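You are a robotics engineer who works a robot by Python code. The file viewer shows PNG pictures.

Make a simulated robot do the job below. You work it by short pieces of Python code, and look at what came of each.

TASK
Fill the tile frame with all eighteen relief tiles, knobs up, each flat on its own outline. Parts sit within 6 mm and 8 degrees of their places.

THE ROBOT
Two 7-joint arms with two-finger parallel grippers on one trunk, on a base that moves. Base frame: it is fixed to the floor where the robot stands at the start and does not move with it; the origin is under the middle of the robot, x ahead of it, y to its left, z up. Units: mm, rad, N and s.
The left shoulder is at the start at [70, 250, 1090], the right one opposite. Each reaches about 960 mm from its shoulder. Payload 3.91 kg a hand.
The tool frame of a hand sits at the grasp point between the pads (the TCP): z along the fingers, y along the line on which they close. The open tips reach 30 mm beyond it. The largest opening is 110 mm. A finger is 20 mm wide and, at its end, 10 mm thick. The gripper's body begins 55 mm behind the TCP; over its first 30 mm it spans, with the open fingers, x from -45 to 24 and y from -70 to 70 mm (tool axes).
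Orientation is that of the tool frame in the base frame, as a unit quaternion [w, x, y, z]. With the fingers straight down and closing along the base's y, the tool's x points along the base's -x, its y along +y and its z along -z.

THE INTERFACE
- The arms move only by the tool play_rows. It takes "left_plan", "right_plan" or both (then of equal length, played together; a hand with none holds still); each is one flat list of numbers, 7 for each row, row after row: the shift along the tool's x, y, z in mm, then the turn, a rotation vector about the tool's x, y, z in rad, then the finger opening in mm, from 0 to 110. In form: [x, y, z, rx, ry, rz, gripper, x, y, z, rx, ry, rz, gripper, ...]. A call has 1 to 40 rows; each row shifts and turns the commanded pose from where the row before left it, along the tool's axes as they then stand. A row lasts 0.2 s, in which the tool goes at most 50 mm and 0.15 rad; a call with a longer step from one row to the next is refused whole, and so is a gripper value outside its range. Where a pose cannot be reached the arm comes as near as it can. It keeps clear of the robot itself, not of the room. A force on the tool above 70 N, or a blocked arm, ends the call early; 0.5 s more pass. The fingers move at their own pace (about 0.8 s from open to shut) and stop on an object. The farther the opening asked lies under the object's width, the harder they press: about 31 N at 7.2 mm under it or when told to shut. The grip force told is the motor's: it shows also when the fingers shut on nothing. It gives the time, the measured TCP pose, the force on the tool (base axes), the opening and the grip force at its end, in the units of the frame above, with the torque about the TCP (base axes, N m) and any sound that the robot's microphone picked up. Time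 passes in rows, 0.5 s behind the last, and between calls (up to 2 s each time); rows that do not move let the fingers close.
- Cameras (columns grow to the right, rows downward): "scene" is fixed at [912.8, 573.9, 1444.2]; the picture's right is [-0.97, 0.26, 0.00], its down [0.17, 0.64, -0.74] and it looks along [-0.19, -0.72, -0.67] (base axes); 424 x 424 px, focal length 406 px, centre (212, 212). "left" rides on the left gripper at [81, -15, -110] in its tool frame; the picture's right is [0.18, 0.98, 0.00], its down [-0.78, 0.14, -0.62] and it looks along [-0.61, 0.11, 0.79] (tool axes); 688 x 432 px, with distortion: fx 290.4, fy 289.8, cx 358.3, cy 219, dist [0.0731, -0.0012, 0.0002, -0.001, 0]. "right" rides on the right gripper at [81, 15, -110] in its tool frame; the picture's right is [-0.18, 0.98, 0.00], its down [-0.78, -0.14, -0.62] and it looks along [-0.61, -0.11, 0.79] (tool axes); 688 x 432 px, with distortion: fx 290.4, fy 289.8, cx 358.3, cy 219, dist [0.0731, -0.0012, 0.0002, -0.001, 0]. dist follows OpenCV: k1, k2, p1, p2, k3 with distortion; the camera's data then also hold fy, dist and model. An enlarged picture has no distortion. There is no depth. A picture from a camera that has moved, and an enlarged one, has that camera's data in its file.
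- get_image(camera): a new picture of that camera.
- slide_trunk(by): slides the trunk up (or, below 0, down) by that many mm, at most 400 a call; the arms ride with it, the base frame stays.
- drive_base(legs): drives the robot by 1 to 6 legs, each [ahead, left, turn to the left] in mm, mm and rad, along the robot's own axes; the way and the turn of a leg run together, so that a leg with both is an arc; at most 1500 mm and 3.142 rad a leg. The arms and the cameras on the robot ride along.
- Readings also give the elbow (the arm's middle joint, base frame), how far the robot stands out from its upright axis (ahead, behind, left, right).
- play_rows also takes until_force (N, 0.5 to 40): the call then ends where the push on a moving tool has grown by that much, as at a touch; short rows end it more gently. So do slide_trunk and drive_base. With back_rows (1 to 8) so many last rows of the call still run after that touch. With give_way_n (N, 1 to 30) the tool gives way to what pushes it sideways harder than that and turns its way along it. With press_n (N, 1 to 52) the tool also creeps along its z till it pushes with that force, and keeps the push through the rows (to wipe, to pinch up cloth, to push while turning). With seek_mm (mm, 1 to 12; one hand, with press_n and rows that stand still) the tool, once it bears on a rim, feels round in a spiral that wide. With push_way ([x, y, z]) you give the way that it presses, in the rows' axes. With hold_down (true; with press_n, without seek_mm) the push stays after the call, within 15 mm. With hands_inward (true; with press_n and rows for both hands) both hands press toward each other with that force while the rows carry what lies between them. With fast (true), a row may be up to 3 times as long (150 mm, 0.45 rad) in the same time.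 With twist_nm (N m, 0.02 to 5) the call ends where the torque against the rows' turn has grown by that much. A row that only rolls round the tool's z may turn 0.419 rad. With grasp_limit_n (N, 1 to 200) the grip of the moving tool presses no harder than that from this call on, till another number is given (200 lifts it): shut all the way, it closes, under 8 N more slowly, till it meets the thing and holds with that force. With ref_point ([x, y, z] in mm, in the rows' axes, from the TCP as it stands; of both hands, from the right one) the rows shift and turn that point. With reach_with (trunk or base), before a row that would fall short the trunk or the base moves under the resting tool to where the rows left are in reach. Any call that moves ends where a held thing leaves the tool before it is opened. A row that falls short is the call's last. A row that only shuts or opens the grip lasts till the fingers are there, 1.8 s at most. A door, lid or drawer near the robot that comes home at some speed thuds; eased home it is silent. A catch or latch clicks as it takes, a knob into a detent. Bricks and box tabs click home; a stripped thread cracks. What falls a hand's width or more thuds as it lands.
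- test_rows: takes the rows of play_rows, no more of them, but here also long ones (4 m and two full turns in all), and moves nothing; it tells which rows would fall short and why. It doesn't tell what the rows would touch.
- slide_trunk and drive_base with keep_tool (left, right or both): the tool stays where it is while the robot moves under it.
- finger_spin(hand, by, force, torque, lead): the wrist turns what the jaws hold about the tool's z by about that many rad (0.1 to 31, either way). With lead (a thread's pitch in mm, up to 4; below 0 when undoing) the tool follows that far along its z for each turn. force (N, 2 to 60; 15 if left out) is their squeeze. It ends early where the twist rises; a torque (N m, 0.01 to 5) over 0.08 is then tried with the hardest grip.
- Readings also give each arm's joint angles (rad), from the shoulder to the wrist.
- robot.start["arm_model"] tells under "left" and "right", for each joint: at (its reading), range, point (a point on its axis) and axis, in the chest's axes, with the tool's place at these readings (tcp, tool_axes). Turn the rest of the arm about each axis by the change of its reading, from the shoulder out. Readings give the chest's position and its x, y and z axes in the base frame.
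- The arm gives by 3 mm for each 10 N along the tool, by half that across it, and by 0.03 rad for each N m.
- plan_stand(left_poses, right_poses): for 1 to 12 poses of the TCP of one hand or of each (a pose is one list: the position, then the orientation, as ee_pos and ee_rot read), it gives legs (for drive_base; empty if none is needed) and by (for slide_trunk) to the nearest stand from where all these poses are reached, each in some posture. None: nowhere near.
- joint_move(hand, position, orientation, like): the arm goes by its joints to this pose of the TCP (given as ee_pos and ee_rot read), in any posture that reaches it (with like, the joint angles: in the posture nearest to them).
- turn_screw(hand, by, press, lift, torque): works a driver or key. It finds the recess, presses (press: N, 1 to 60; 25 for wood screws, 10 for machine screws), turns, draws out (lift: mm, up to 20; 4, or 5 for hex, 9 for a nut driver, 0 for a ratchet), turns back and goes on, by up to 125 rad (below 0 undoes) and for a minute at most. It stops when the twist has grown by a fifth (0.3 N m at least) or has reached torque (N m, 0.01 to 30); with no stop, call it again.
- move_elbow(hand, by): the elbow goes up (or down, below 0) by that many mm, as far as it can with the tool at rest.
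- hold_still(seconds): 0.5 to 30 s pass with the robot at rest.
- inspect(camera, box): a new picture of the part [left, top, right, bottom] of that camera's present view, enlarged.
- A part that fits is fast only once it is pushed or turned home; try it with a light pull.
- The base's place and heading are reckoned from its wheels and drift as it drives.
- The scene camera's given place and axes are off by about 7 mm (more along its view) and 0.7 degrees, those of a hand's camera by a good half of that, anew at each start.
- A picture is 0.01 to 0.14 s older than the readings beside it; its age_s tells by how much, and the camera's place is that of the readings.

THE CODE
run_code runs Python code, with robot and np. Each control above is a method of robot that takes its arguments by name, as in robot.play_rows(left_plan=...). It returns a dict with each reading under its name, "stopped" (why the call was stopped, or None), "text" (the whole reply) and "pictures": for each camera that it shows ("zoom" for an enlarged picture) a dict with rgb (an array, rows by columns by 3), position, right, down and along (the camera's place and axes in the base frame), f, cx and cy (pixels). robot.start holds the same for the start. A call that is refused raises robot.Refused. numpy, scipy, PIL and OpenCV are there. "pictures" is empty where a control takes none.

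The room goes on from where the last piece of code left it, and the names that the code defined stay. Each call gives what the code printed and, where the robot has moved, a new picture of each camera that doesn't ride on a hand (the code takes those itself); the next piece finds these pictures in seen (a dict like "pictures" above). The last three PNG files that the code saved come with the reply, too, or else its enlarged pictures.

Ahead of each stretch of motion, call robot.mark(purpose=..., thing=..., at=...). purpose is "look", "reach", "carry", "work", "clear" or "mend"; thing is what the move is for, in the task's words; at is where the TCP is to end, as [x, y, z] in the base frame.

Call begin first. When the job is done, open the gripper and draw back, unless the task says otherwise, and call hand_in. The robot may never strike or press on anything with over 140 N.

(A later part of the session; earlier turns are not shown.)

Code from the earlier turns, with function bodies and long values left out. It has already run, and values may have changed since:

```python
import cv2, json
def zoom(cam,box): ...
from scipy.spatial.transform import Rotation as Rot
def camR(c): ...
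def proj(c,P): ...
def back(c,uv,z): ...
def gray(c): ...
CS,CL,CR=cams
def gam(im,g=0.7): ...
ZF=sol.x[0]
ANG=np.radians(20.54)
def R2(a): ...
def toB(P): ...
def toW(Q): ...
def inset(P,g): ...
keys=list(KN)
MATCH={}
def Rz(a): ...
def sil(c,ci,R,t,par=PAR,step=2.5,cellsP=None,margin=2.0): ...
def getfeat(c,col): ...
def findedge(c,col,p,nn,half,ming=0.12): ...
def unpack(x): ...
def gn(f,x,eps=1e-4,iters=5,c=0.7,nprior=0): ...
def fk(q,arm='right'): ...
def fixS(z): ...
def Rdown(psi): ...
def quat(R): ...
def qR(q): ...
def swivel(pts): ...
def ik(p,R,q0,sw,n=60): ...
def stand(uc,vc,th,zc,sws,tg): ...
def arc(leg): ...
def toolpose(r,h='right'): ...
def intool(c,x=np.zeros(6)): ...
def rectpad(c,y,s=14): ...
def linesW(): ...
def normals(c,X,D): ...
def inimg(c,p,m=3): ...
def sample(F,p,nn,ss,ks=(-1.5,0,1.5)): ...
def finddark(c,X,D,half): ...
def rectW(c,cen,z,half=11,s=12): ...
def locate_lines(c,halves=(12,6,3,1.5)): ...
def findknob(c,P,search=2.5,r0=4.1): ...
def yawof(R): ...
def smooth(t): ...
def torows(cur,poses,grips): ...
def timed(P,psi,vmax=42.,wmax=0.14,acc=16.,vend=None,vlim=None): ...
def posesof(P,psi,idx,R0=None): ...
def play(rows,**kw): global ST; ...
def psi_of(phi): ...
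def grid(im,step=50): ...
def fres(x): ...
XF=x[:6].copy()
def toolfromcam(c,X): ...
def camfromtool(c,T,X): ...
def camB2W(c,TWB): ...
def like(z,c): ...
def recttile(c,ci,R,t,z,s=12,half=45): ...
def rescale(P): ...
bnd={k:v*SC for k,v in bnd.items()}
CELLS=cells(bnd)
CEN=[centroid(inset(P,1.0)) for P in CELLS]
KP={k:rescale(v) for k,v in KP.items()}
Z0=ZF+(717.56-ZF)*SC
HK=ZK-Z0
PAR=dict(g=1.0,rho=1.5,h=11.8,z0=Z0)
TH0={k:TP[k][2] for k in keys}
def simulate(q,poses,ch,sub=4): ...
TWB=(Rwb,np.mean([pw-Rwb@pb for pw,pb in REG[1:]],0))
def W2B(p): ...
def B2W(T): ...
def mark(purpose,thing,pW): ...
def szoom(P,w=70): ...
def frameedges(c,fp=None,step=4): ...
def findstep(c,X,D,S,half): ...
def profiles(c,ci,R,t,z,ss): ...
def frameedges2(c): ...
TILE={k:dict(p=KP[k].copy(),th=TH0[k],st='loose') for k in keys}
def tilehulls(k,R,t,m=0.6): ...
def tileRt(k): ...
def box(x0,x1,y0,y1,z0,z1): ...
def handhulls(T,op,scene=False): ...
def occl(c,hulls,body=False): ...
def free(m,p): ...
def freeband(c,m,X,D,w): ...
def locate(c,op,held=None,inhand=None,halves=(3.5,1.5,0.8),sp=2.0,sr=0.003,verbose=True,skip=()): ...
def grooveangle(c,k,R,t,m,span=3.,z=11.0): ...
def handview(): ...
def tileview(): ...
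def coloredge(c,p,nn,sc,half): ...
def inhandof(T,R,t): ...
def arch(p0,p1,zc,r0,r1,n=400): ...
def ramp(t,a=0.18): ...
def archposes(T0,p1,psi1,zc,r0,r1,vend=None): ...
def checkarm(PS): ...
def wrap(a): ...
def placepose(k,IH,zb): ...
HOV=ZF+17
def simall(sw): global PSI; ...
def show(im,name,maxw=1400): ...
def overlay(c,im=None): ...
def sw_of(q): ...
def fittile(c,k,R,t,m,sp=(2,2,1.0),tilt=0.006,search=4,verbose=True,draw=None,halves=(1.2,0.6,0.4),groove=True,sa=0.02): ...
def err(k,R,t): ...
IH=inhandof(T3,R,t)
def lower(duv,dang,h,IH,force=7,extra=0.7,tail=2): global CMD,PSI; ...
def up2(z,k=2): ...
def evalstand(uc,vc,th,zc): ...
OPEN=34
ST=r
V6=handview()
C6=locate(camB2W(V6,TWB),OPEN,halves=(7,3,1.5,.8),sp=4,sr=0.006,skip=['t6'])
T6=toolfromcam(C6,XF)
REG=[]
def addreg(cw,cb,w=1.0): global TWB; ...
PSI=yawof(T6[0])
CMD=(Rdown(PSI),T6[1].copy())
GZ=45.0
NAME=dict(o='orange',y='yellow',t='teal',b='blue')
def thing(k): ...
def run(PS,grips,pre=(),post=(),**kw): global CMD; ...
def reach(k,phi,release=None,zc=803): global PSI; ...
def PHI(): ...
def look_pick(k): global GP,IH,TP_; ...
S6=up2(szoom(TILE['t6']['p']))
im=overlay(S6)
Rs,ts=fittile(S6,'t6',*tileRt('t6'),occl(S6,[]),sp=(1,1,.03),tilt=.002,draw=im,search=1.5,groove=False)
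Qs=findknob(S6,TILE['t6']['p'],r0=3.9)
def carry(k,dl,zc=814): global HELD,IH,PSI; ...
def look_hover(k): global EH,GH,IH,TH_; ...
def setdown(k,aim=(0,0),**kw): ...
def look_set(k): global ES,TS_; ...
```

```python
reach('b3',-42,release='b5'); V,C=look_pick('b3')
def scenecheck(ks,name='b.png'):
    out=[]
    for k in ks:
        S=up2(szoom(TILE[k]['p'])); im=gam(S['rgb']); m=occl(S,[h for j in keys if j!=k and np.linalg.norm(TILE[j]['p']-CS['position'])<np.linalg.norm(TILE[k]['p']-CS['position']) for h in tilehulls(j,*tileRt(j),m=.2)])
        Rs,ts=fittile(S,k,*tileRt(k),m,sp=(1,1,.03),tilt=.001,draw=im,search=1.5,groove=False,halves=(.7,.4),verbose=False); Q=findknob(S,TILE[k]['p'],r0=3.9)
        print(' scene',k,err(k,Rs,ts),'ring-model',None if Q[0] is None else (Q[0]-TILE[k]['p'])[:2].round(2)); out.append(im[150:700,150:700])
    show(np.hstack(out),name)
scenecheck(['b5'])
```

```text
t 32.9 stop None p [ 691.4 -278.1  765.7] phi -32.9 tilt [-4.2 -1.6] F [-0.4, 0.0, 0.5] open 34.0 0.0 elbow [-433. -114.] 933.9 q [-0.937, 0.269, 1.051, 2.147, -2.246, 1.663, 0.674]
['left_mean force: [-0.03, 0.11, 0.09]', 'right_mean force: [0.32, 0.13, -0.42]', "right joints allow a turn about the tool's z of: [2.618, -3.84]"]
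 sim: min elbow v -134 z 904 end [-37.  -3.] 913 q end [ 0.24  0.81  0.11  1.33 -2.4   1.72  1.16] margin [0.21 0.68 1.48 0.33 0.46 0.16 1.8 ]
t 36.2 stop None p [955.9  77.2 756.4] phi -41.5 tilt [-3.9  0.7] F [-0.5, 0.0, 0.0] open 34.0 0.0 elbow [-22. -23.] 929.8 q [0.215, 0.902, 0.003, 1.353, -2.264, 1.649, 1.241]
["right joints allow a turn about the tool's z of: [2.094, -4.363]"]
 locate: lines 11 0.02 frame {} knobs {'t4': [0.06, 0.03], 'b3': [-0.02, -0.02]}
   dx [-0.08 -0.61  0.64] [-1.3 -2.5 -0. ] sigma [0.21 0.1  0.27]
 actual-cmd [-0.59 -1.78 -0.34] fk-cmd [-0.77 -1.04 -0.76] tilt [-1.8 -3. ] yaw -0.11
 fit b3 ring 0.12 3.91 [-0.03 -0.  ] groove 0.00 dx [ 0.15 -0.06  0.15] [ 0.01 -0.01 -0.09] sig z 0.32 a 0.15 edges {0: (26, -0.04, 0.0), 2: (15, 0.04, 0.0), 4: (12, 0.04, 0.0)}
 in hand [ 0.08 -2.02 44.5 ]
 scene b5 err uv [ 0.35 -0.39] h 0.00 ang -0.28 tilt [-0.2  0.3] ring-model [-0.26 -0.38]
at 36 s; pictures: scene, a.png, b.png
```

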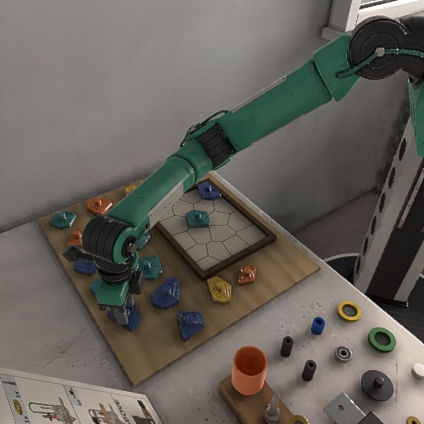

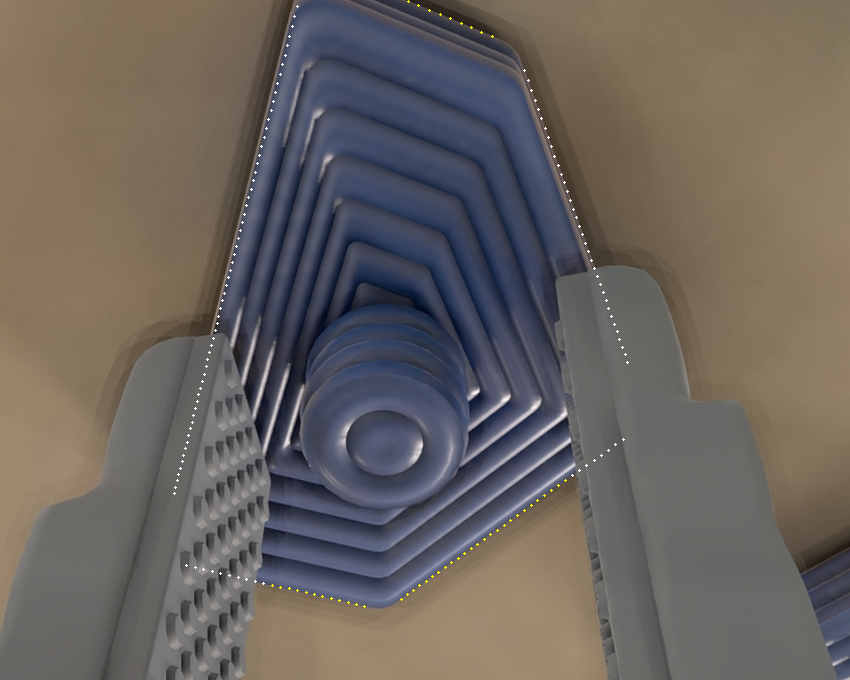

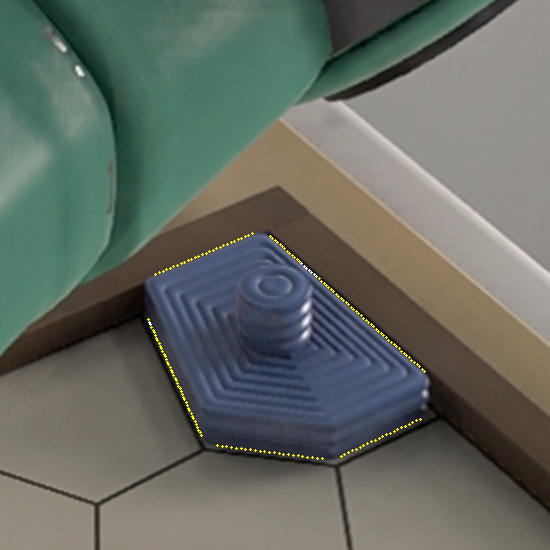

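```python
def fittile(c,k,R,t,m,sp=(2,2,1.0),tilt=0.006,search=4,verbose=True,draw=None,halves=(1.2,0.6,0.4),groove=False,sa=0.02):
    ci=MATCH[k]; R0_,t0=R,t; kp=t+R@[0,0,HK]; gray(c)
    Q,ksc,rr=findknob(c,kp,search=search,r0=3.9)
    ring=proj(c,Q)[0] if Q is not None and ksc>0.03 and abs(rr-3.9)<.3 and free(m,proj(c,Q)).all() else None
    if ring is not None: t=t+(Q-kp)
    m2=m|occl(c,tilehulls(k,R,t)[1:]); da=0;per=[]
    if groove:
        da,per=grooveangle(c,k,R,t,m2); R=Rz(da)@R
        if abs(da)>np.radians(2): d2,per=grooveangle(c,k,R,t,m2); R=Rz(d2)@R; da+=d2
    x=np.r_[t-t0,0,0,da]
    def pose(x): return Rot.from_rotvec([x[3],x[4],0]).as_matrix()@Rz(x[5])@R0_,t0+x[:3]
    Pn=inset(CELLS[ci],1.0)-CEN[ci]; d=np.roll(Pn,-1,0)-Pn; d/=np.linalg.norm(d,axis=1)[:,None]
    for half in halves:
        R,t=pose(x); p,nn,E,X=sil(c,ci,R,t,PAR,step=1.0); sc=c['f']/((X-c['position'])@camR(c)[2])
        vv=c['position']-X; tn=((np.c_[d[:,1],-d[:,0],d[:,0]*0]@R.T)[E]*vv).sum(1)/vv[:,2]; good=(tn>0.2)|(tn<-0.08)
        off,g=coloredge(c,p,nn,sc,half); ok=free(m2,p)&free(m2,p+nn*sc[:,None])&(g>0.35); q=p+nn*(off*sc)[:,None]
        es=[e for e in set(E[ok]) if (E[ok]==e).sum()>=4]
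        ok&=np.isin(E,es); ei=np.array([es.index(e) for e in E[ok]],int); ne=len(es); sb=np.array([0.15 if good[E==e].mean()>.5 else 0.5 for e in es]); spt=np.where(good,0.1,0.17)[ok]
        def f(y):
            x=y[:6]; R,t=pose(x); p,nn,_,_=sil(c,ci,R,t,PAR,step=1.0); r=[(((q-p)*nn).sum(1)[ok]/sc[ok]-y[6:][ei])/spt]
            if ring is not None: kp=t+R@[0,0,HK]; r.append((back(c,ring,kp[2])[0]-kp)[:2]/0.15)
            return np.concatenate(r+[y[6:]/sb,x[:3]/np.array(sp),x[3:5]/tilt,[(x[5]-da)/sa]])
        y,r,H=gn(f,np.r_[x,np.zeros(ne)],eps=1e-5,iters=2,c=0.8,nprior=6+ne+(2 if ring is not None else 0)); x=y[:6]
    n=ok.sum(); sg=np.sqrt(np.diag(np.linalg.inv(H)))
    if verbose:
        def slope(j): 
            rr_=(r[:n]*spt)[ei==j]; ii=np.where(ok)[0][ei==j]; return round(float(np.degrees(np.polyfit(ii*1.0,rr_,1)[0])),1)
        print(' fit',k,'ring %.2f %.2f'%(ksc,rr),None if ring is None else(r[n:n+2]*.15).round(2),'dx',x[:3].round(2),np.degrees(x[3:]).round(2),'sig z %.2f a %.2f'%(sg[2],np.degrees(sg[5])),'edges',{str(e)+('' if sb[j]<.2 else'g'):(int((ei==j).sum()),round(float(y[6+j]),2),slope(j)) for j,e in enumerate(es)})
    R,t=pose(x)
    if draw is not None:
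        p,nn,_,_=sil(c,ci,R,t,PAR,step=1.0)
        for u,o in zip(p,ok): cv2.circle(draw,(int(round(u[0])),int(round(u[1]))),1,(255,255,0) if o else(255,255,255),-1)
    return R,t
carry('b3',160); V,C=look_hover('b3')
```

```text
turn 160.3 rows 24
 sim: min elbow v -211 z 939 end [-413. -175.] 1017 q end [-1.15  0.45  0.88  2.31 -2.18  1.49 -1.61] margin [0.   0.85 1.64 0.18 0.6  0.28 1.39]
t 41.8 stop None p [ 663.6 -212.6  780.6] phi 118.7 tilt [-3.3 -3.1] F [-0.4, -0.9, -0.2] open 16.8 31.4 elbow [-418. -131.] 952.0 q [-0.986, 0.33, 0.923, 2.313, -2.253, 1.663, -1.726]
["right joints allow a turn about the tool's z of: [5.061, -1.396]"]
 locate: lines 182 0.02 frame {'n2': (19, -0.2), 'f1': (21, 0.15)} knobs {'t3': [0.4, -0.08], 't6': [-0.13, 0.25]}
   dx [-1.34  0.4   1.77] [ 2.9  1.9 -3.3] sigma [0.06 0.05 0.13]
 actual-cmd [-1.43  0.53  0.81] tilt [-7.  -1.5] yaw -0.29
 fit b3 ring 0.10 3.90 [0.01 0.01] dx [-0.56  0.42  0.24] [-0.08 -0.06  0.13] sig z 0.27 a 0.10 edges {'0': (9, 0.05, 0.2), '1g': (35, -0.4, -0.0), '2': (15, 0.11, 0.1), '3g': (38, 0.41, -0.0), '4': (4, 0.07, -0.0)}
 HOVER err uv [-1.84  1.63] h 18.05 ang -0.16 tilt [8.9 5.2] in hand [ 0.78 -0.05 44.27]
at 42 s; pictures: scene, a.png, b.png
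```

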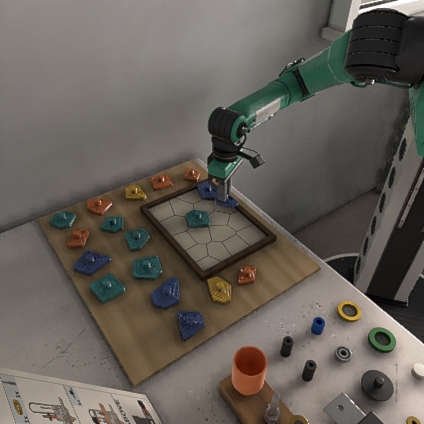

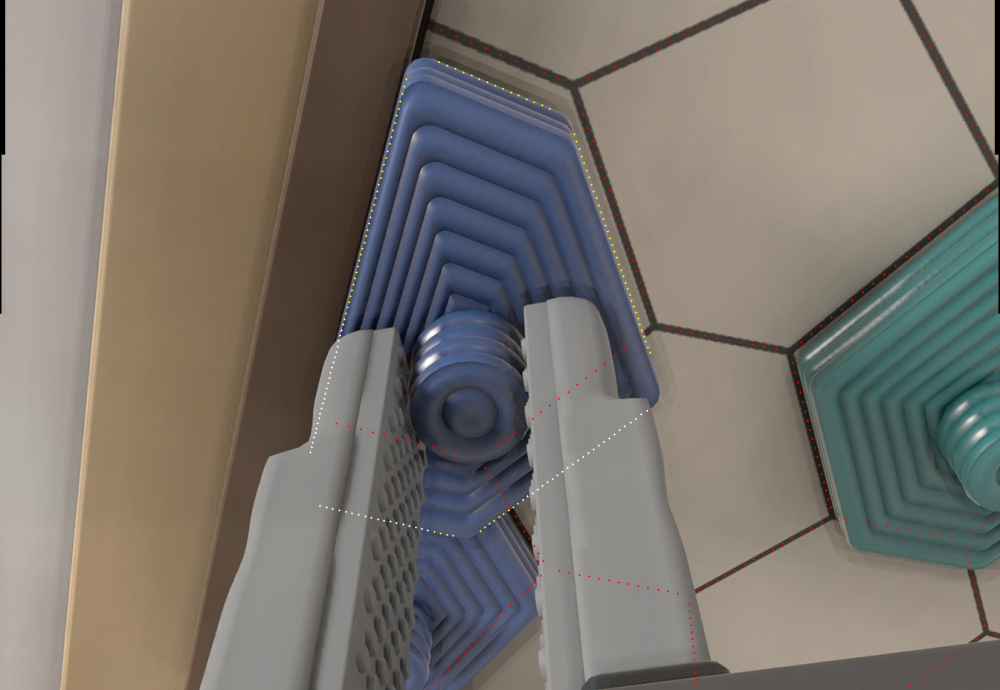

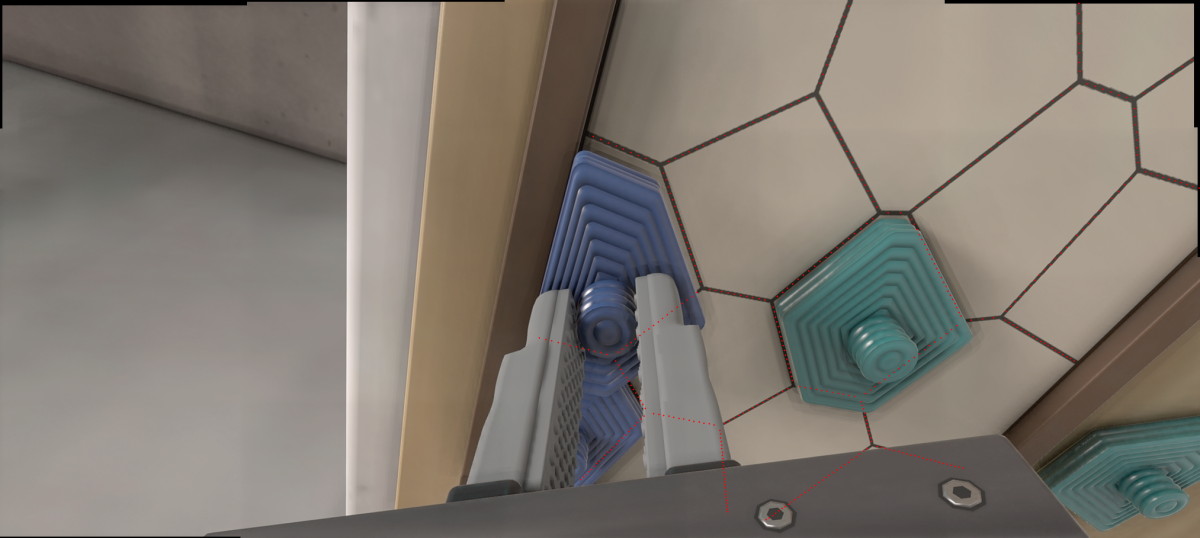

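```python
def edgeview(G,k,R,t,box=None,kk=1.6):
    im=gam(G['rgb'],.6); p,nn,E,_=sil(G,MATCH[k],R,t,PAR,step=3.0); lo=np.maximum(p.min(0).astype(int)-30,0); hi=p.max(0).astype(int)+30
    im=cv2.resize(im[lo[1]:hi[1],lo[0]:hi[0]],None,fx=kk,fy=kk,interpolation=cv2.INTER_CUBIC)
    for u,e in zip((p-lo+.5)*kk-.5,E): cv2.circle(im,(int(round(u[0])),int(round(u[1]))),1,(255,255,0),-1)
    for e in set(E): u=((p[E==e].mean(0)-lo)*kk).astype(int); cv2.putText(im,str(e),(int(u[0])+6,int(u[1])),0,.6,(255,0,0),2)
    return im
a=edgeview(GH,'b3',*EH); Rp=TP_[0]@IH[0]
Rp,tp=fittile(GP,'b3',Rz(TH0['b3']),KP['b3']-[-.3,0,HK],occl(GP,handhulls(TP_,OPEN),True),sp=(1,1,.5),tilt=.002,search=3)
b=edgeview(GP,'b3',Rp,tp); H=max(a.shape[0],b.shape[0]); show(np.hstack([np.pad(x,((0,H-x.shape[0]),(0,0),(0,0))) for x in(a,b)]),'a.png',1600)
S=up2(szoom(EH[1])); im=overlay(S); Rs,ts=fittile(S,'b3',*EH,occl(S,handhulls(TH_,16.8,True)),sp=(1,1,.1),tilt=.002,search=1.5,draw=im); print('scene',err('b3',Rs,ts)); show(im,'b.png')
```

```text
fit b3 ring 0.12 3.91 [-0.05 -0.  ] dx [ 0.18 -0.08  0.19] [-0.01 -0.01  0.06] sig z 0.32 a 0.10 edges {'0': (26, -0.05, 0.1), '1g': (21, 0.06, -0.1), '2': (15, 0.04, 0.1), '3g': (38, 0.14, -0.1), '4': (12, 0.05, -0.1)}
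 fit b3 ring 0.01 3.73 None dx [ 0.41  0.35 -0.01] [ 0.02 -0.13 -0.17] sig z 0.10 a 0.16 edges {'0g': (5, -0.12, -0.8), '1': (28, -0.09, 0.3), '2': (15, 0.05, -0.0), '3': (33, -0.08, -0.5)}
scene err uv [-1.34  1.81] h 18.04 ang -0.32 tilt [6.7 4.9]
at 42 s; pictures: a.png, b.png
```

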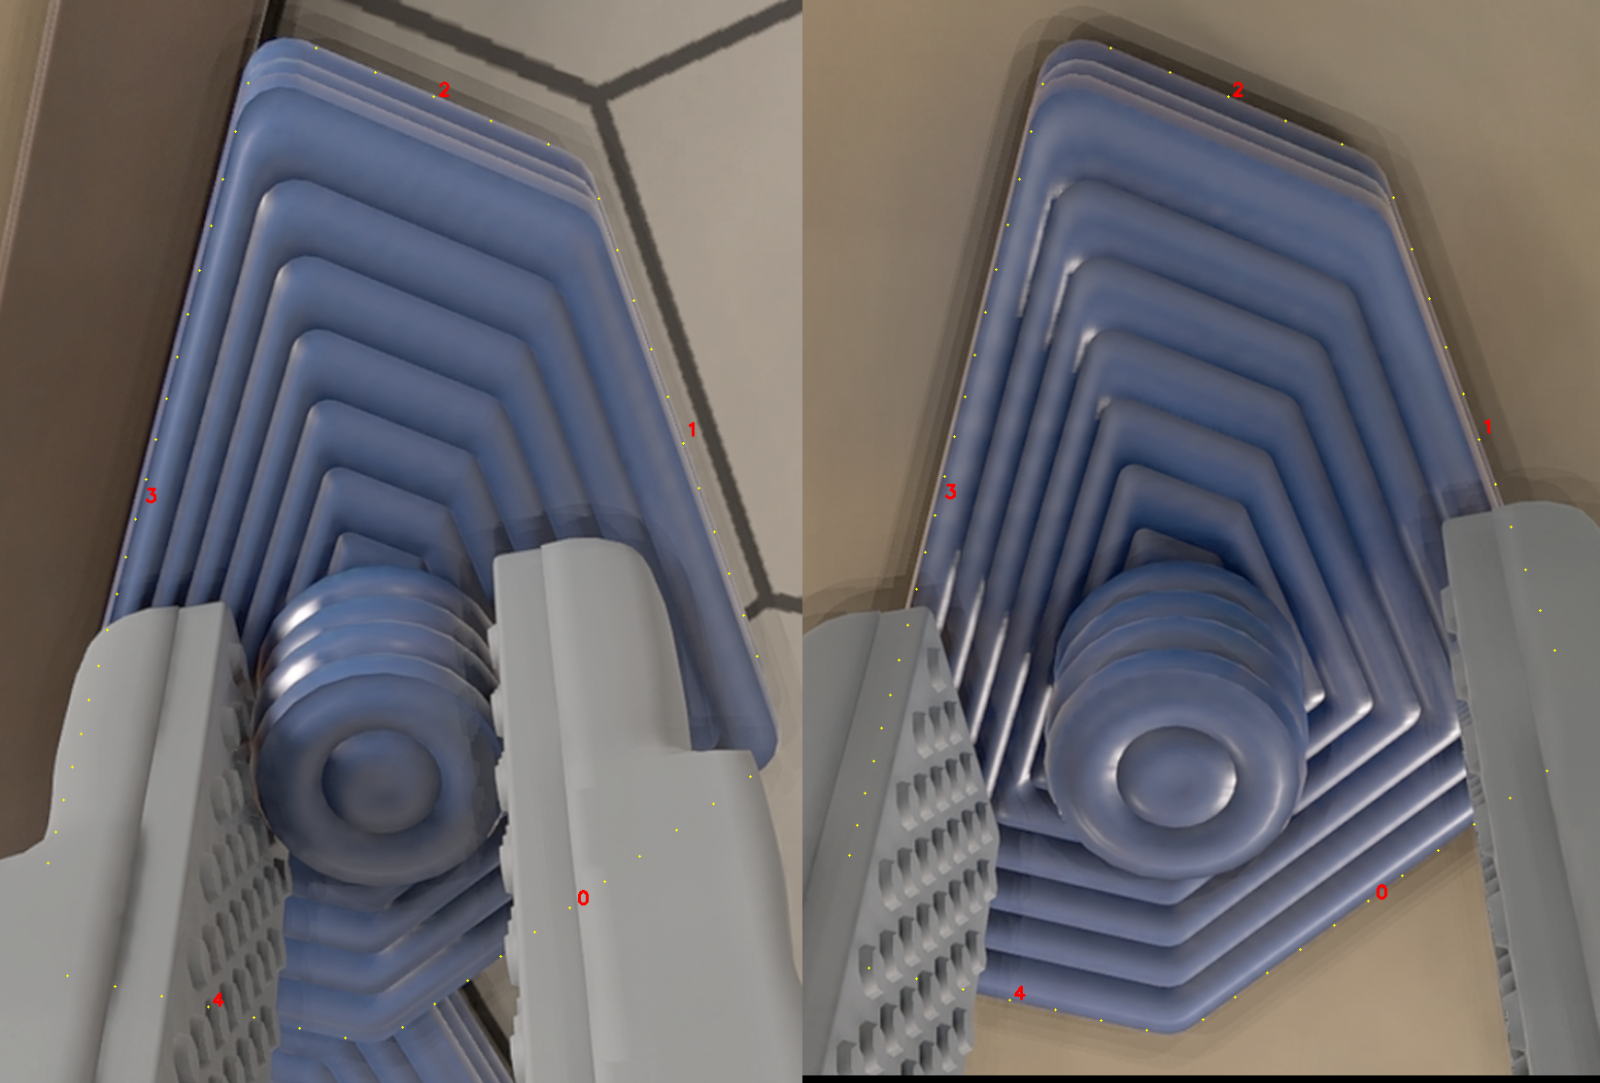

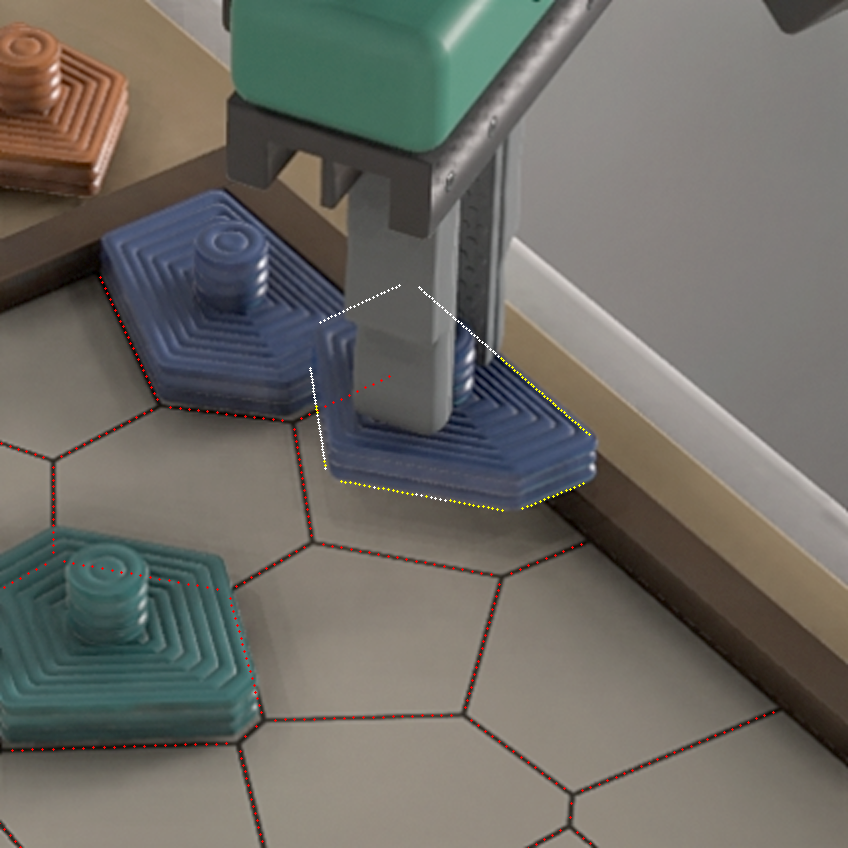

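```python
def fitmulti(views,k,R0_,t0,sp=(1,1,.4),tilt=0.004,sa=0.01,halves=(.8,.5),verbose=True):
    """views: (camera, mask, use ring, bias scale)"""
    ci=MATCH[k]; x=np.zeros(6); Pn=inset(CELLS[ci],1.0)-CEN[ci]; d=np.roll(Pn,-1,0)-Pn; d/=np.linalg.norm(d,axis=1)[:,None]
    def pose(x): return Rot.from_rotvec([x[3],x[4],0]).as_matrix()@Rz(x[5])@R0_,t0+x[:3]
    for half in halves:
        R,t=pose(x); D=[]; nb=0; SB=[]
        for c,m,usering,bs in views:
            gray(c); m2=m|occl(c,tilehulls(k,R,t)[1:]); ring=None
            if usering:
                Q,ksc,rr=findknob(c,t+R@[0,0,HK],search=1,r0=3.9)
                if Q is not None and ksc>.03 and abs(rr-3.9)<.3: ring=proj(c,Q)[0]
            p,nn,E,X=sil(c,ci,R,t,PAR,step=1.0); sc=c['f']/((X-c['position'])@camR(c)[2]); vv=c['position']-X
            tn=((np.c_[d[:,1],-d[:,0],d[:,0]*0]@R.T)[E]*vv).sum(1)/vv[:,2]; good=(tn>0.2)|(tn<-0.08)
            off,g=coloredge(c,p,nn,sc,half); ok=free(m2,p)&free(m2,p+nn*sc[:,None])&(g>0.35); q=p+nn*(off*sc)[:,None]
            es=[e for e in set(E[ok]) if (E[ok]==e).sum()>=6]; ok&=np.isin(E,es); ei=np.array([es.index(e) for e in E[ok]],int)+nb; nb+=len(es)
            SB+=[bs*(0.15 if good[E==e].mean()>.5 else 0.5) for e in es]; D.append((c,q,ok,sc,ei,np.where(good,.1,.17)[ok]*bs**2,ring,es))
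        nr=2*sum(a[6] is not None for a in D)
        def f(y):
            x=y[:6]; R,t=pose(x); r=[];r2=[]
            for c,q,ok,sc,ei,spt,ring,es in D:
                p,nn,_,_=sil(c,ci,R,t,PAR,step=1.0); r.append((((q-p)*nn).sum(1)[ok]/sc[ok]-y[6:][ei])/spt)
                if ring is not None: kp=t+R@[0,0,HK]; r2.append((back(c,ring,kp[2])[0]-kp)[:2]/0.15)
            return np.concatenate(r+r2+[y[6:]/np.array(SB),x[:3]/np.array(sp),x[3:5]/tilt,[x[5]/sa]])
        y,r,H=gn(f,np.r_[x,np.zeros(nb)],eps=1e-5,iters=2,c=.8,nprior=6+nb+nr); x=y[:6]
    if verbose: print(' multi dx',x[:3].round(2),np.degrees(x[3:]).round(2),'sig',np.sqrt(np.diag(np.linalg.inv(H)))[:3].round(2),'bias',y[6:].round(2),[len(a[7]) for a in D])
    return pose(x)
def scenemask(S,k,T,op,t):
    dk=np.linalg.norm((t-CS['position'])[:2])
    return occl(S,handhulls(T,op,True)+[h for j in keys if j!=k and np.linalg.norm((TILE[j]['p']-CS['position'])[:2])<dk for h in tilehulls(j,*tileRt(j),m=.3)])
def both(k):
    global EH,IH
    op=ST['right_opening']; S=up2(szoom(EH[1])); ms=scenemask(S,k,TH_,op,EH[1])
    EH=fitmulti([(GH,occl(GH,handhulls(TH_,op),True),True,1),(S,ms,False,1.4)],k,*EH); IH=inhandof(TH_,*EH); print(' BOTH',err(k,*EH),IH[1].round(2))
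    im=overlay(S); p,_,_,_=sil(S,MATCH[k],*EH,PAR,step=1.5)
    for u in p[free(ms,p)]: cv2.circle(im,(int(round(u[0])),int(round(u[1]))),1,(255,255,0),-1)
    show(im[150:700,150:700],'c.png')
both('b3'); setdown('b3',aim=(-.1,0),extra=1.3); V,C=look_set('b3')
```

```text
multi dx [ 0.14  0.02 -0.18] [ 0.02 -0.28  0.03] sig [0.11 0.14 0.18] bias [ 0.02 -0.51  0.08  0.53 -0.23 -0.13  0.08 -0.23] [4, 4]
 BOTH err uv [-1.71  1.6 ] h 17.86 ang -0.13 tilt [3.9 4.9] [ 0.68  0.05 44.45]
t 43.4 stop None p [ 662.5 -215.1  763.3] phi 118.7 tilt [-3.3 -3.1] F [0.0, -0.6, -0.5] open 16.8 31.2 elbow [-421. -131.] 951.6 q [-0.981, 0.325, 0.888, 2.276, -2.281, 1.621, -1.742]
['left_mean force: [-0.05, 0.0, 0.08]', 'right_mean force: [0.09, 0.05, -0.6]', "right joints allow a turn about the tool's z of: [5.236, -1.396]"]
 locate: lines 144 0.02 frame {'n2': (18, -0.25), 'f1': (16, 0.05)} knobs {'t6': [0.07, 0.21]}
   dx [-0.64 -0.45  0.62] [ 1.4  2.6 -1.2] sigma [0.07 0.04 0.13]
 rigid err uv [-0.97 -1.52] h -0.22 ang -0.14 tilt [2.  5.5]
 fit b3 ring 0.11 3.90 [-0.    0.05] dx [0.07 0.03 0.  ] [-0.03 -0.02  0.02] sig z 0.03 a 0.09 edges {'0': (9, -0.01, -0.2), '1g': (35, -0.01, 0.0), '2': (15, 0.04, 0.1), '3g': (38, -0.02, -0.1), '4': (4, 0.12, -0.0)}
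 SET err uv [-0.92 -1.41] h 0.00 ang -0.12 tilt [-0.3  0.5]
at 43 s; pictures: scene, c.png, a.png
```

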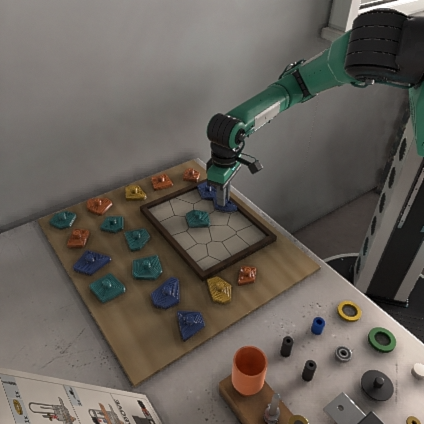

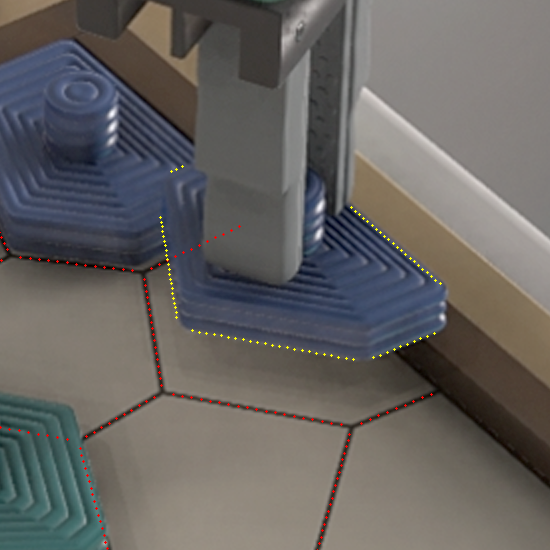

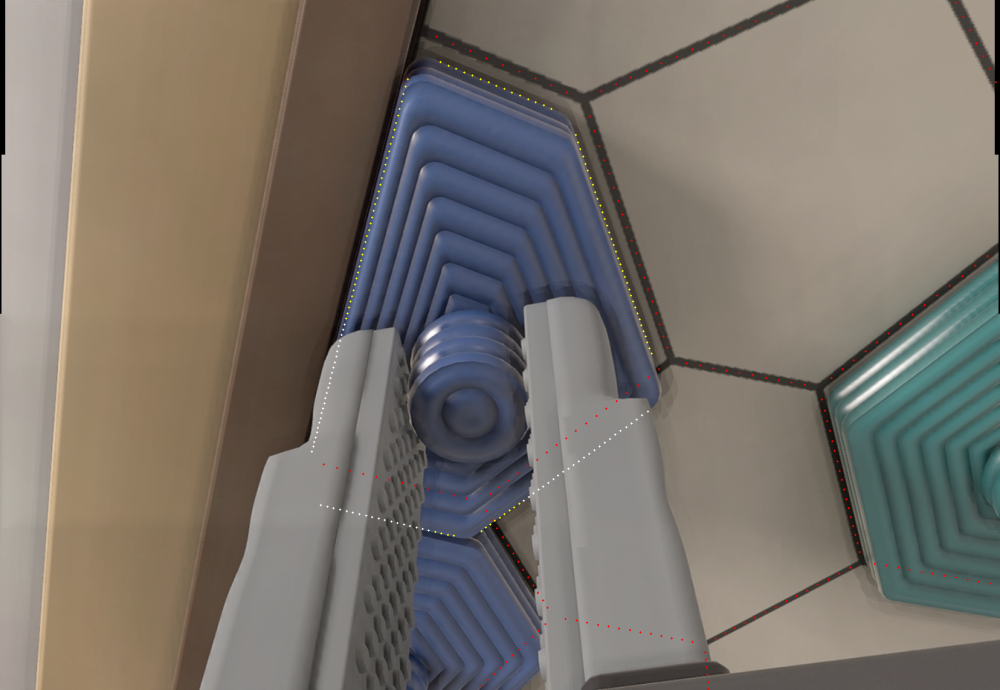

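```python
CMD=(Rot.from_rotvec([-0.0009,0.0033,0]).as_matrix()@CMD[0],CMD[1]+[-0.9,-0.7,0.4])
reach('b4',108,release='b3'); V,C=look_pick('b4'); scenecheck(['b3','b5'])
```

```text
t 44.0 stop None p [ 662.6 -215.1  763.1] phi 119.0 tilt [-6.3  0.2] F [-0.4, -0.6, -0.1] open 33.9 0.1 elbow [-421. -131.] 951.6 q [-0.983, 0.325, 0.89, 2.274, -2.276, 1.618, -1.749]
['left_mean force: [-0.01, 0.06, -0.1]', 'right_mean force: [-0.07, 0.27, -0.1]', "right joints allow a turn about the tool's z of: [5.236, -1.396]"]
 sim: min elbow v -143 z 877 end [-78.   0.] 877 q end [ 0.12  0.71  0.05  1.69 -2.42  1.82 -1.17] margin [0.17 0.74 1.64 0.2  0.44 0.1  1.26]
t 47.1 stop None p [833.3 128.  755.6] phi 108.4 tilt [2.7 0.9] F [-0.3, 0.4, -0.3] open 33.9 0.0 elbow [-38. -33.] 915.5 q [0.119, 0.883, -0.103, 1.7, -2.25, 1.688, -1.037]
["right joints allow a turn about the tool's z of: [4.538, -2.094]"]
 locate: lines 27 0.02 frame {'l0': (24, -0.1)} knobs {'b4': [-0.05, -0.02], 'y2': [0.02, 0.22]}
   dx [ 0.   -0.1  -0.42] [ 4.3 -2.4 -0.9] sigma [0.11 0.24 0.29]
 actual-cmd [2.87 0.36 0.33] fk-cmd [2.68 0.05 0.97] tilt [5.  1.9] yaw -0.05
 fit b4 ring 0.12 3.90 [-0.1   0.08] dx [0.13 0.08 0.16] [0.03 0.04 0.16] sig z 0.35 a 0.05 edges {'0g': (23, -0.24, -1.0), '1': (18, 0.08, -0.0), '2': (45, 0.11, 0.0), '3': (50, -0.01, -0.1)}
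 in hand [ 1.55 -2.55 45.16]
 scene b3 err uv [-1.68 -1.18] h 0.00 ang -0.06 tilt [-0.1  0.1] ring-model [-0.9  0. ]
 scene b5 err uv [0.26 0.06] h 0.00 ang -0.62 tilt [-0.  0.] ring-model [-2.51  2.73]
at 47 s; pictures: scene, a.png, b.png
```

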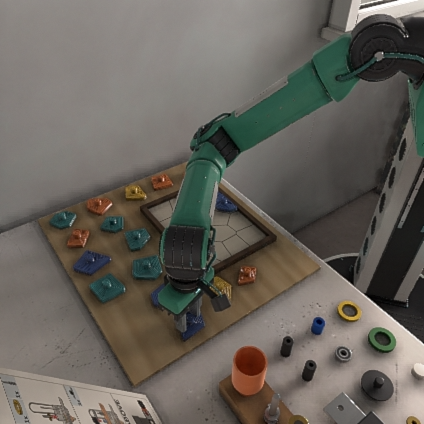

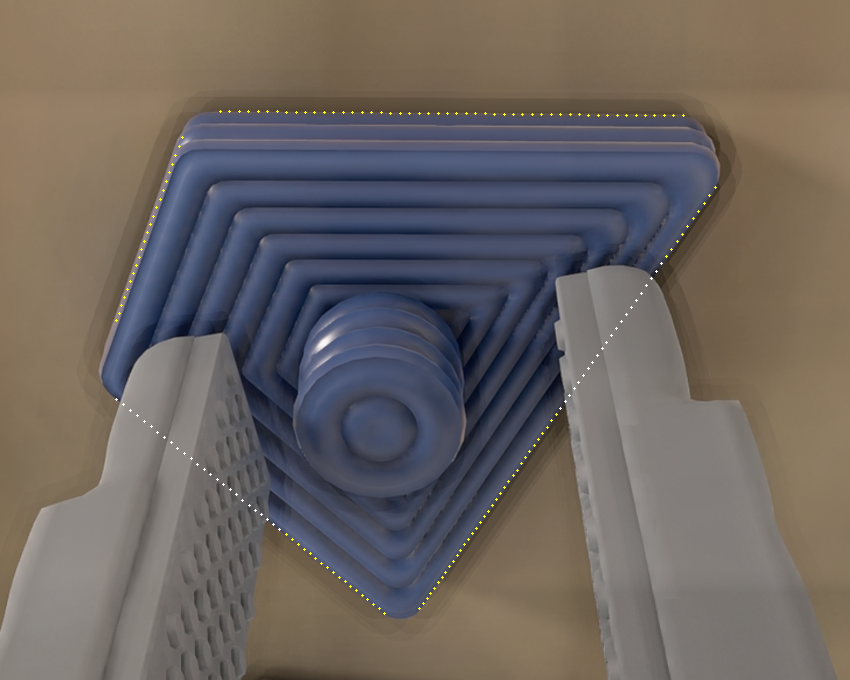

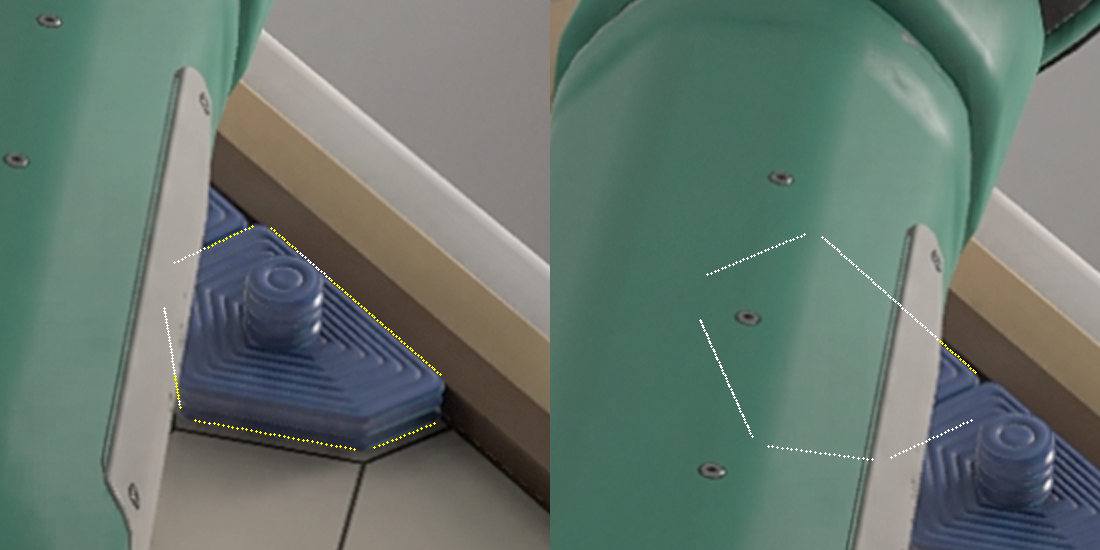

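```python
TILE['b3']['p'][0]-=0.3
HOV=ZF+15.5
def blend(T,f=0.5):
    global CMD
    CMD=(CMD[0],CMD[1]+f*(T[1]-CMD[1]))
def carry(k,dl,zc=814):
    global PSI,IH,HELD
    blend(TP_); IH=(IH[0],IH[1]*[1,0,1]); psi1,p1=placepose(k,IH,HOV); psi1=PSI+np.radians(dl)+wrap(psi1-PSI-np.radians(dl))
    PS,_=archposes(CMD,p1,psi1,zc,30,14); print(' turn %.1f rows %d'%(np.degrees(psi1-PSI),len(PS)))
    tx=robot.test_rows(right_plan=torows(CMD,PS,[0]*len(PS)))['text']
    if not tx.startswith('every'): raise RuntimeError(tx)
    mark('carry',thing(k),p1-[0,0,HOV-ZF]); run(PS,[0]*len(PS),pre=[0,0,0,0,0,0,0]); PSI=psi1; TILE[k]['st']='held'
carry('b4',-69); V,C=look_hover('b4'); both('b4')
```

```text
turn -68.9 rows 14
 sim: min elbow v -141 z 923 end [-393. -123.] 926 q end [-0.85  0.37  1.09  2.06 -2.24  1.74 -0.61] margin [0.3  0.77 1.44 0.39 0.62 0.18 1.96]
t 50.7 stop None p [ 739.5 -273.8  779. ] phi 39.7 tilt [-1.   1.7] F [0.1, 0.7, -1.2] open 16.5 31.0 elbow [-383. -138.] 942.4 q [-0.916, 0.401, 1.066, 2.061, -2.189, 1.679, -0.562]
["right joints allow a turn about the tool's z of: [3.84, -2.443]"]
 locate: lines 100 0.01 frame {'n2': (17, 0.1), 'r1': (5, 0.15)} knobs {'o2': [0.15, 0.06], 'b3': [-0.16, -0.03]}
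   dx [1.33 0.69 0.72] [ 1.7 -3.3 -2.2] sigma [0.04 0.05 0.08]
 actual-cmd [-0.69  0.6  -0.29] tilt [1.  1.1] yaw -0.13
 fit b4 ring 0.11 3.80 [-0.05  0.1 ] dx [-0.03 -0.09  0.01] [ 0.01 -0.02 -0.18] sig z 0.28 a 0.07 edges {'0g': (23, 0.38, -0.0), '1': (15, -0.07, 0.2), '2': (36, 0.12, 0.0), '3': (50, -0.05, -0.1)}
 HOVER err uv [-0.43  0.75] h 15.22 ang -0.31 tilt [ 1.9 -6. ] in hand [1.450e+00 2.000e-02 4.516e+01]
 multi dx [-0.11 -0.02 -0.22] [ 0.13  0.09 -0.01] sig [0.11 0.15 0.21] bias [ 0.39 -0.05  0.19 -0.04  0.12 -0.03 -0.01  0.09] [4, 4]
 BOTH err uv [-0.54  0.77] h 15.00 ang -0.31 tilt [ 3.3 -8.3] [ 1.38 -0.06 45.37]
at 51 s; pictures: scene, a.png, b.png, c.png
```

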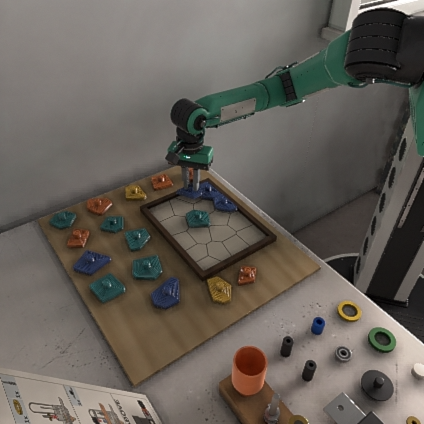

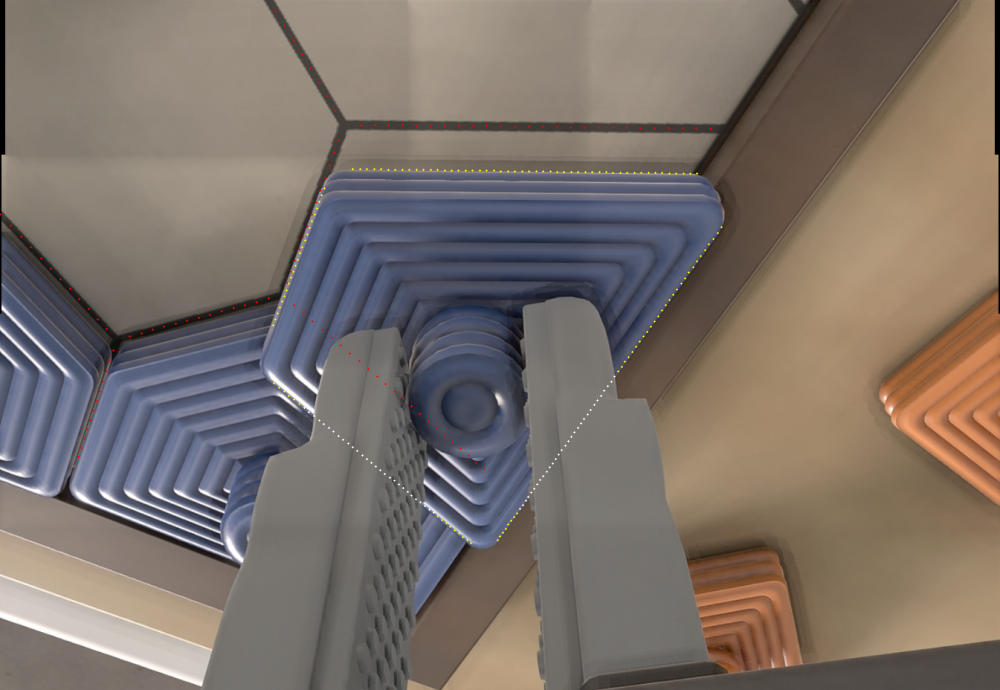

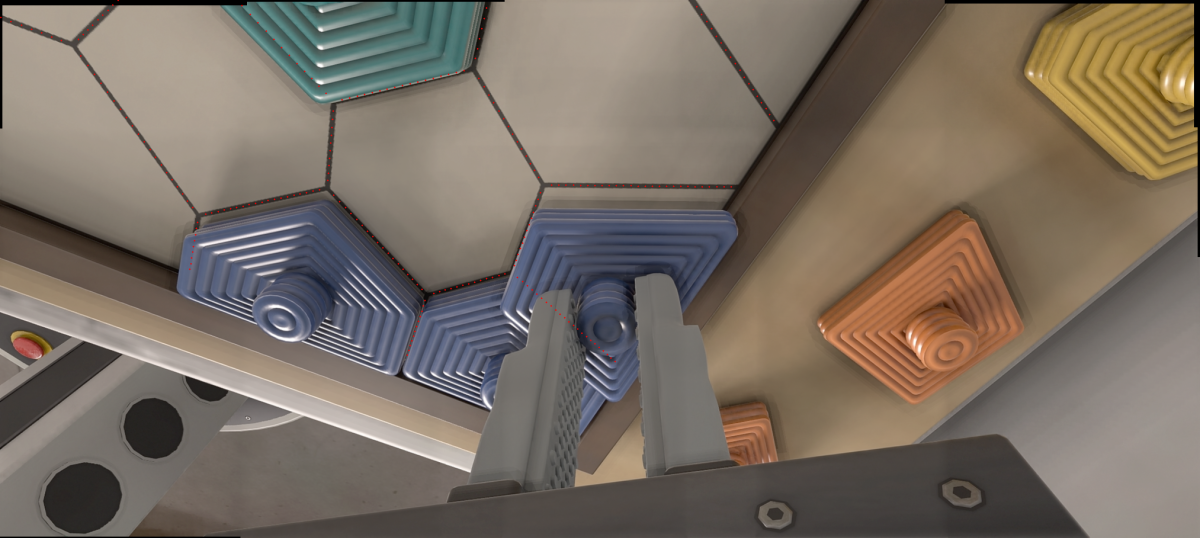

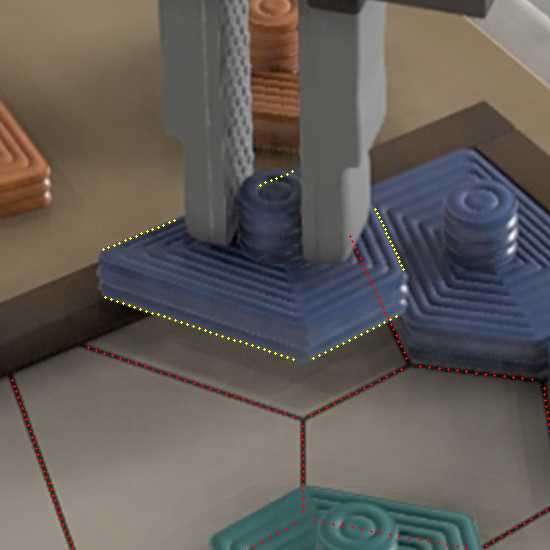

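```python
def polyB(k,uv=None,ang=None):
    ci=MATCH[k]; P=inset(CELLS[ci],1.0)-CEN[ci]
    if uv is None:
        if TILE[k]['st']=='placed': uv=toB(TILE[k]['p'])-CEN[ci]; ang=wrap(TILE[k]['th']-ANG)
        else: uv=np.zeros(2);ang=0
    return P@R2(ang).T+CEN[ci]+uv
def gap(P,Q):
    best=-1e9
    for A,B in((P,Q),(Q,P)):
        d=np.roll(A,-1,0)-A; d/=np.linalg.norm(d,axis=1)[:,None]; n=np.c_[d[:,1],-d[:,0]]
        best=max(best,((B@n.T).min(0)-(A*n).sum(1)).max())
    return best
WALL=dict(n=bnd['n']-.6,f=bnd['f']+.5,r=bnd['r']-.6,l=bnd['l']+.6)
def gaps(k,uv=None,ang=None):
    P=polyB(k,uv,ang); out={}
    for j in keys:
        if j!=k and np.linalg.norm(CEN[MATCH[j]]-CEN[MATCH[k]])<95:
            g=gap(P,polyB(j))
            if g<5.5: out[j+('' if TILE[j]['st']=='placed' else '?')]=round(float(g),2)
    for s,g in dict(n=P[:,0].min()-WALL['n'],f=WALL['f']-P[:,0].max(),r=P[:,1].min()-WALL['r'],l=WALL['l']-P[:,1].max()).items():
        if g<5.5: out[s]=round(float(g),2)
    return out
def bestaim(k):
    best=None
    for u in np.arange(-1.5,1.51,.15):
        for v in np.arange(-1.5,1.51,.15):
            g=gaps(k,np.array([u,v]),0); s=np.sum([np.exp(-x/0.5) for x in g.values()])+0.004*(u*u+v*v)
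            if best is None or s<best[0]: best=(s,(round(u,2),round(v,2)),g)
    print(' aim',np.array(best[1]),best[2]); return best[1]
setdown('b4',aim=bestaim('b4'),extra=1.5); V,C=look_set('b4'); print(gaps('b4'))
```

```text
aim [ 0.3 -0. ] {'t1?': 2.02, 'b2?': 1.74, 'b5': 1.79, 'r': 1.6}
t 52.3 stop None p [ 740.6 -276.1  765.1] phi 39.7 tilt [-1.   1.7] F [0.6, -0.4, -0.7] open 16.5 31.6 elbow [-386. -135.] 936.7 q [-0.909, 0.394, 1.038, 2.035, -2.21, 1.648, -0.574]
['left_mean force: [0.41, -0.02, 0.04]', 'right_mean force: [-0.38, 0.28, -0.21]', "right joints allow a turn about the tool's z of: [4.014, -2.443]"]
 locate: lines 68 0.01 frame {'n2': (12, 0.15), 'r2': (3, 0.25)} knobs {'o2': [0.09, 0.03], 'b3': [-0.13, -0.02]}
   dx [-0.26 -0.17 -0.23] [ 0.4 -2.9 -2.5] sigma [0.04 0.06 0.07]
 rigid err uv [-0.86 -0.61] h -0.32 ang -0.31 tilt [ 3. -9.]
 fit b4 ring 0.12 3.81 [0.04 0.06] dx [-0.14 -0.13  0.  ] [ 0.04  0.03 -0.01] sig z 0.03 a 0.05 edges {'0g': (23, 0.29, 1.4), '1': (15, 0.11, 0.1), '2': (36, 0.12, 0.0), '3': (50, 0.0, -0.2)}
 SET err uv [-0.9 -0.6] h 0.00 ang -0.32 tilt [ 0.5 -0.7]
{'t1?': 2.47, 'b2?': 2.97, 'b5': 0.97, 'r': 0.76}
at 52 s; pictures: scene, a.png
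```

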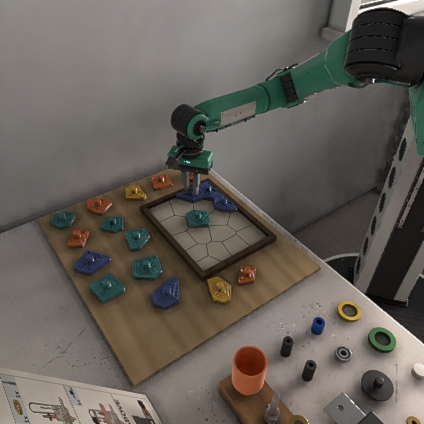

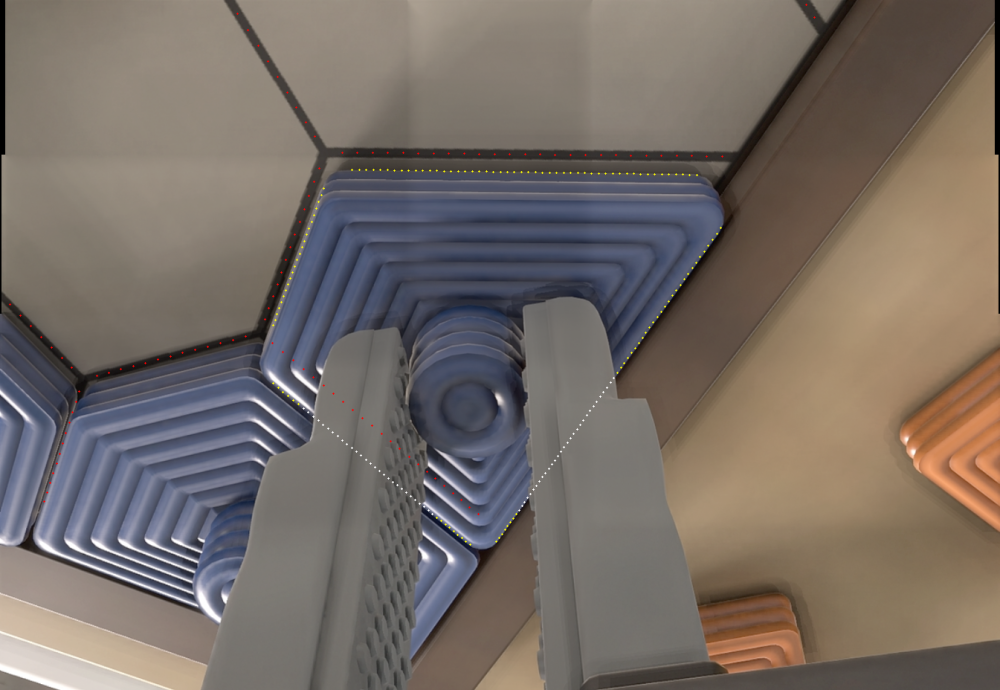

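```python
e=up2(fixS(zoom('scene',[140,70,260,190])),2); im=gam(e['rgb'])
Rc=np.array(ST['chest axes']).T; p,R,pts,axs=fk(ST['right_joint angles']); 
ptsW=(pts@Rc.T+ST['chest position'])@TWB[0].T+TWB[1]; ptsW+=TS_[1]-(TWB[0]@(Rc@p+ST['chest position'])+TWB[1]); ax6=TWB[0]@Rc@axs[5]
for s in(-80,-60,-40,0,40,60,80):
    u=proj(e,ptsW[5]+ax6*s)[0]; cv2.circle(im,(int(u[0]),int(u[1])),3,(255,0,0) if s else(255,255,0),-1); cv2.putText(im,str(s),(int(u[0]),int(u[1])-5),0,.5,(255,255,0),1)
for y in(-70,-60,60,70):
    u=proj(e,TS_[1]+TS_[0]@[24,y,-55])[0]; cv2.circle(im,(int(u[0]),int(u[1])),3,(0,255,255),-1)
print(R2(-ANG)@ax6[:2],ax6[2]); show(im,'a.png')
```

```text
[-0.10737946  0.994209  ] 0.0026039463263970355
at 52 s; pictures: a.png
```

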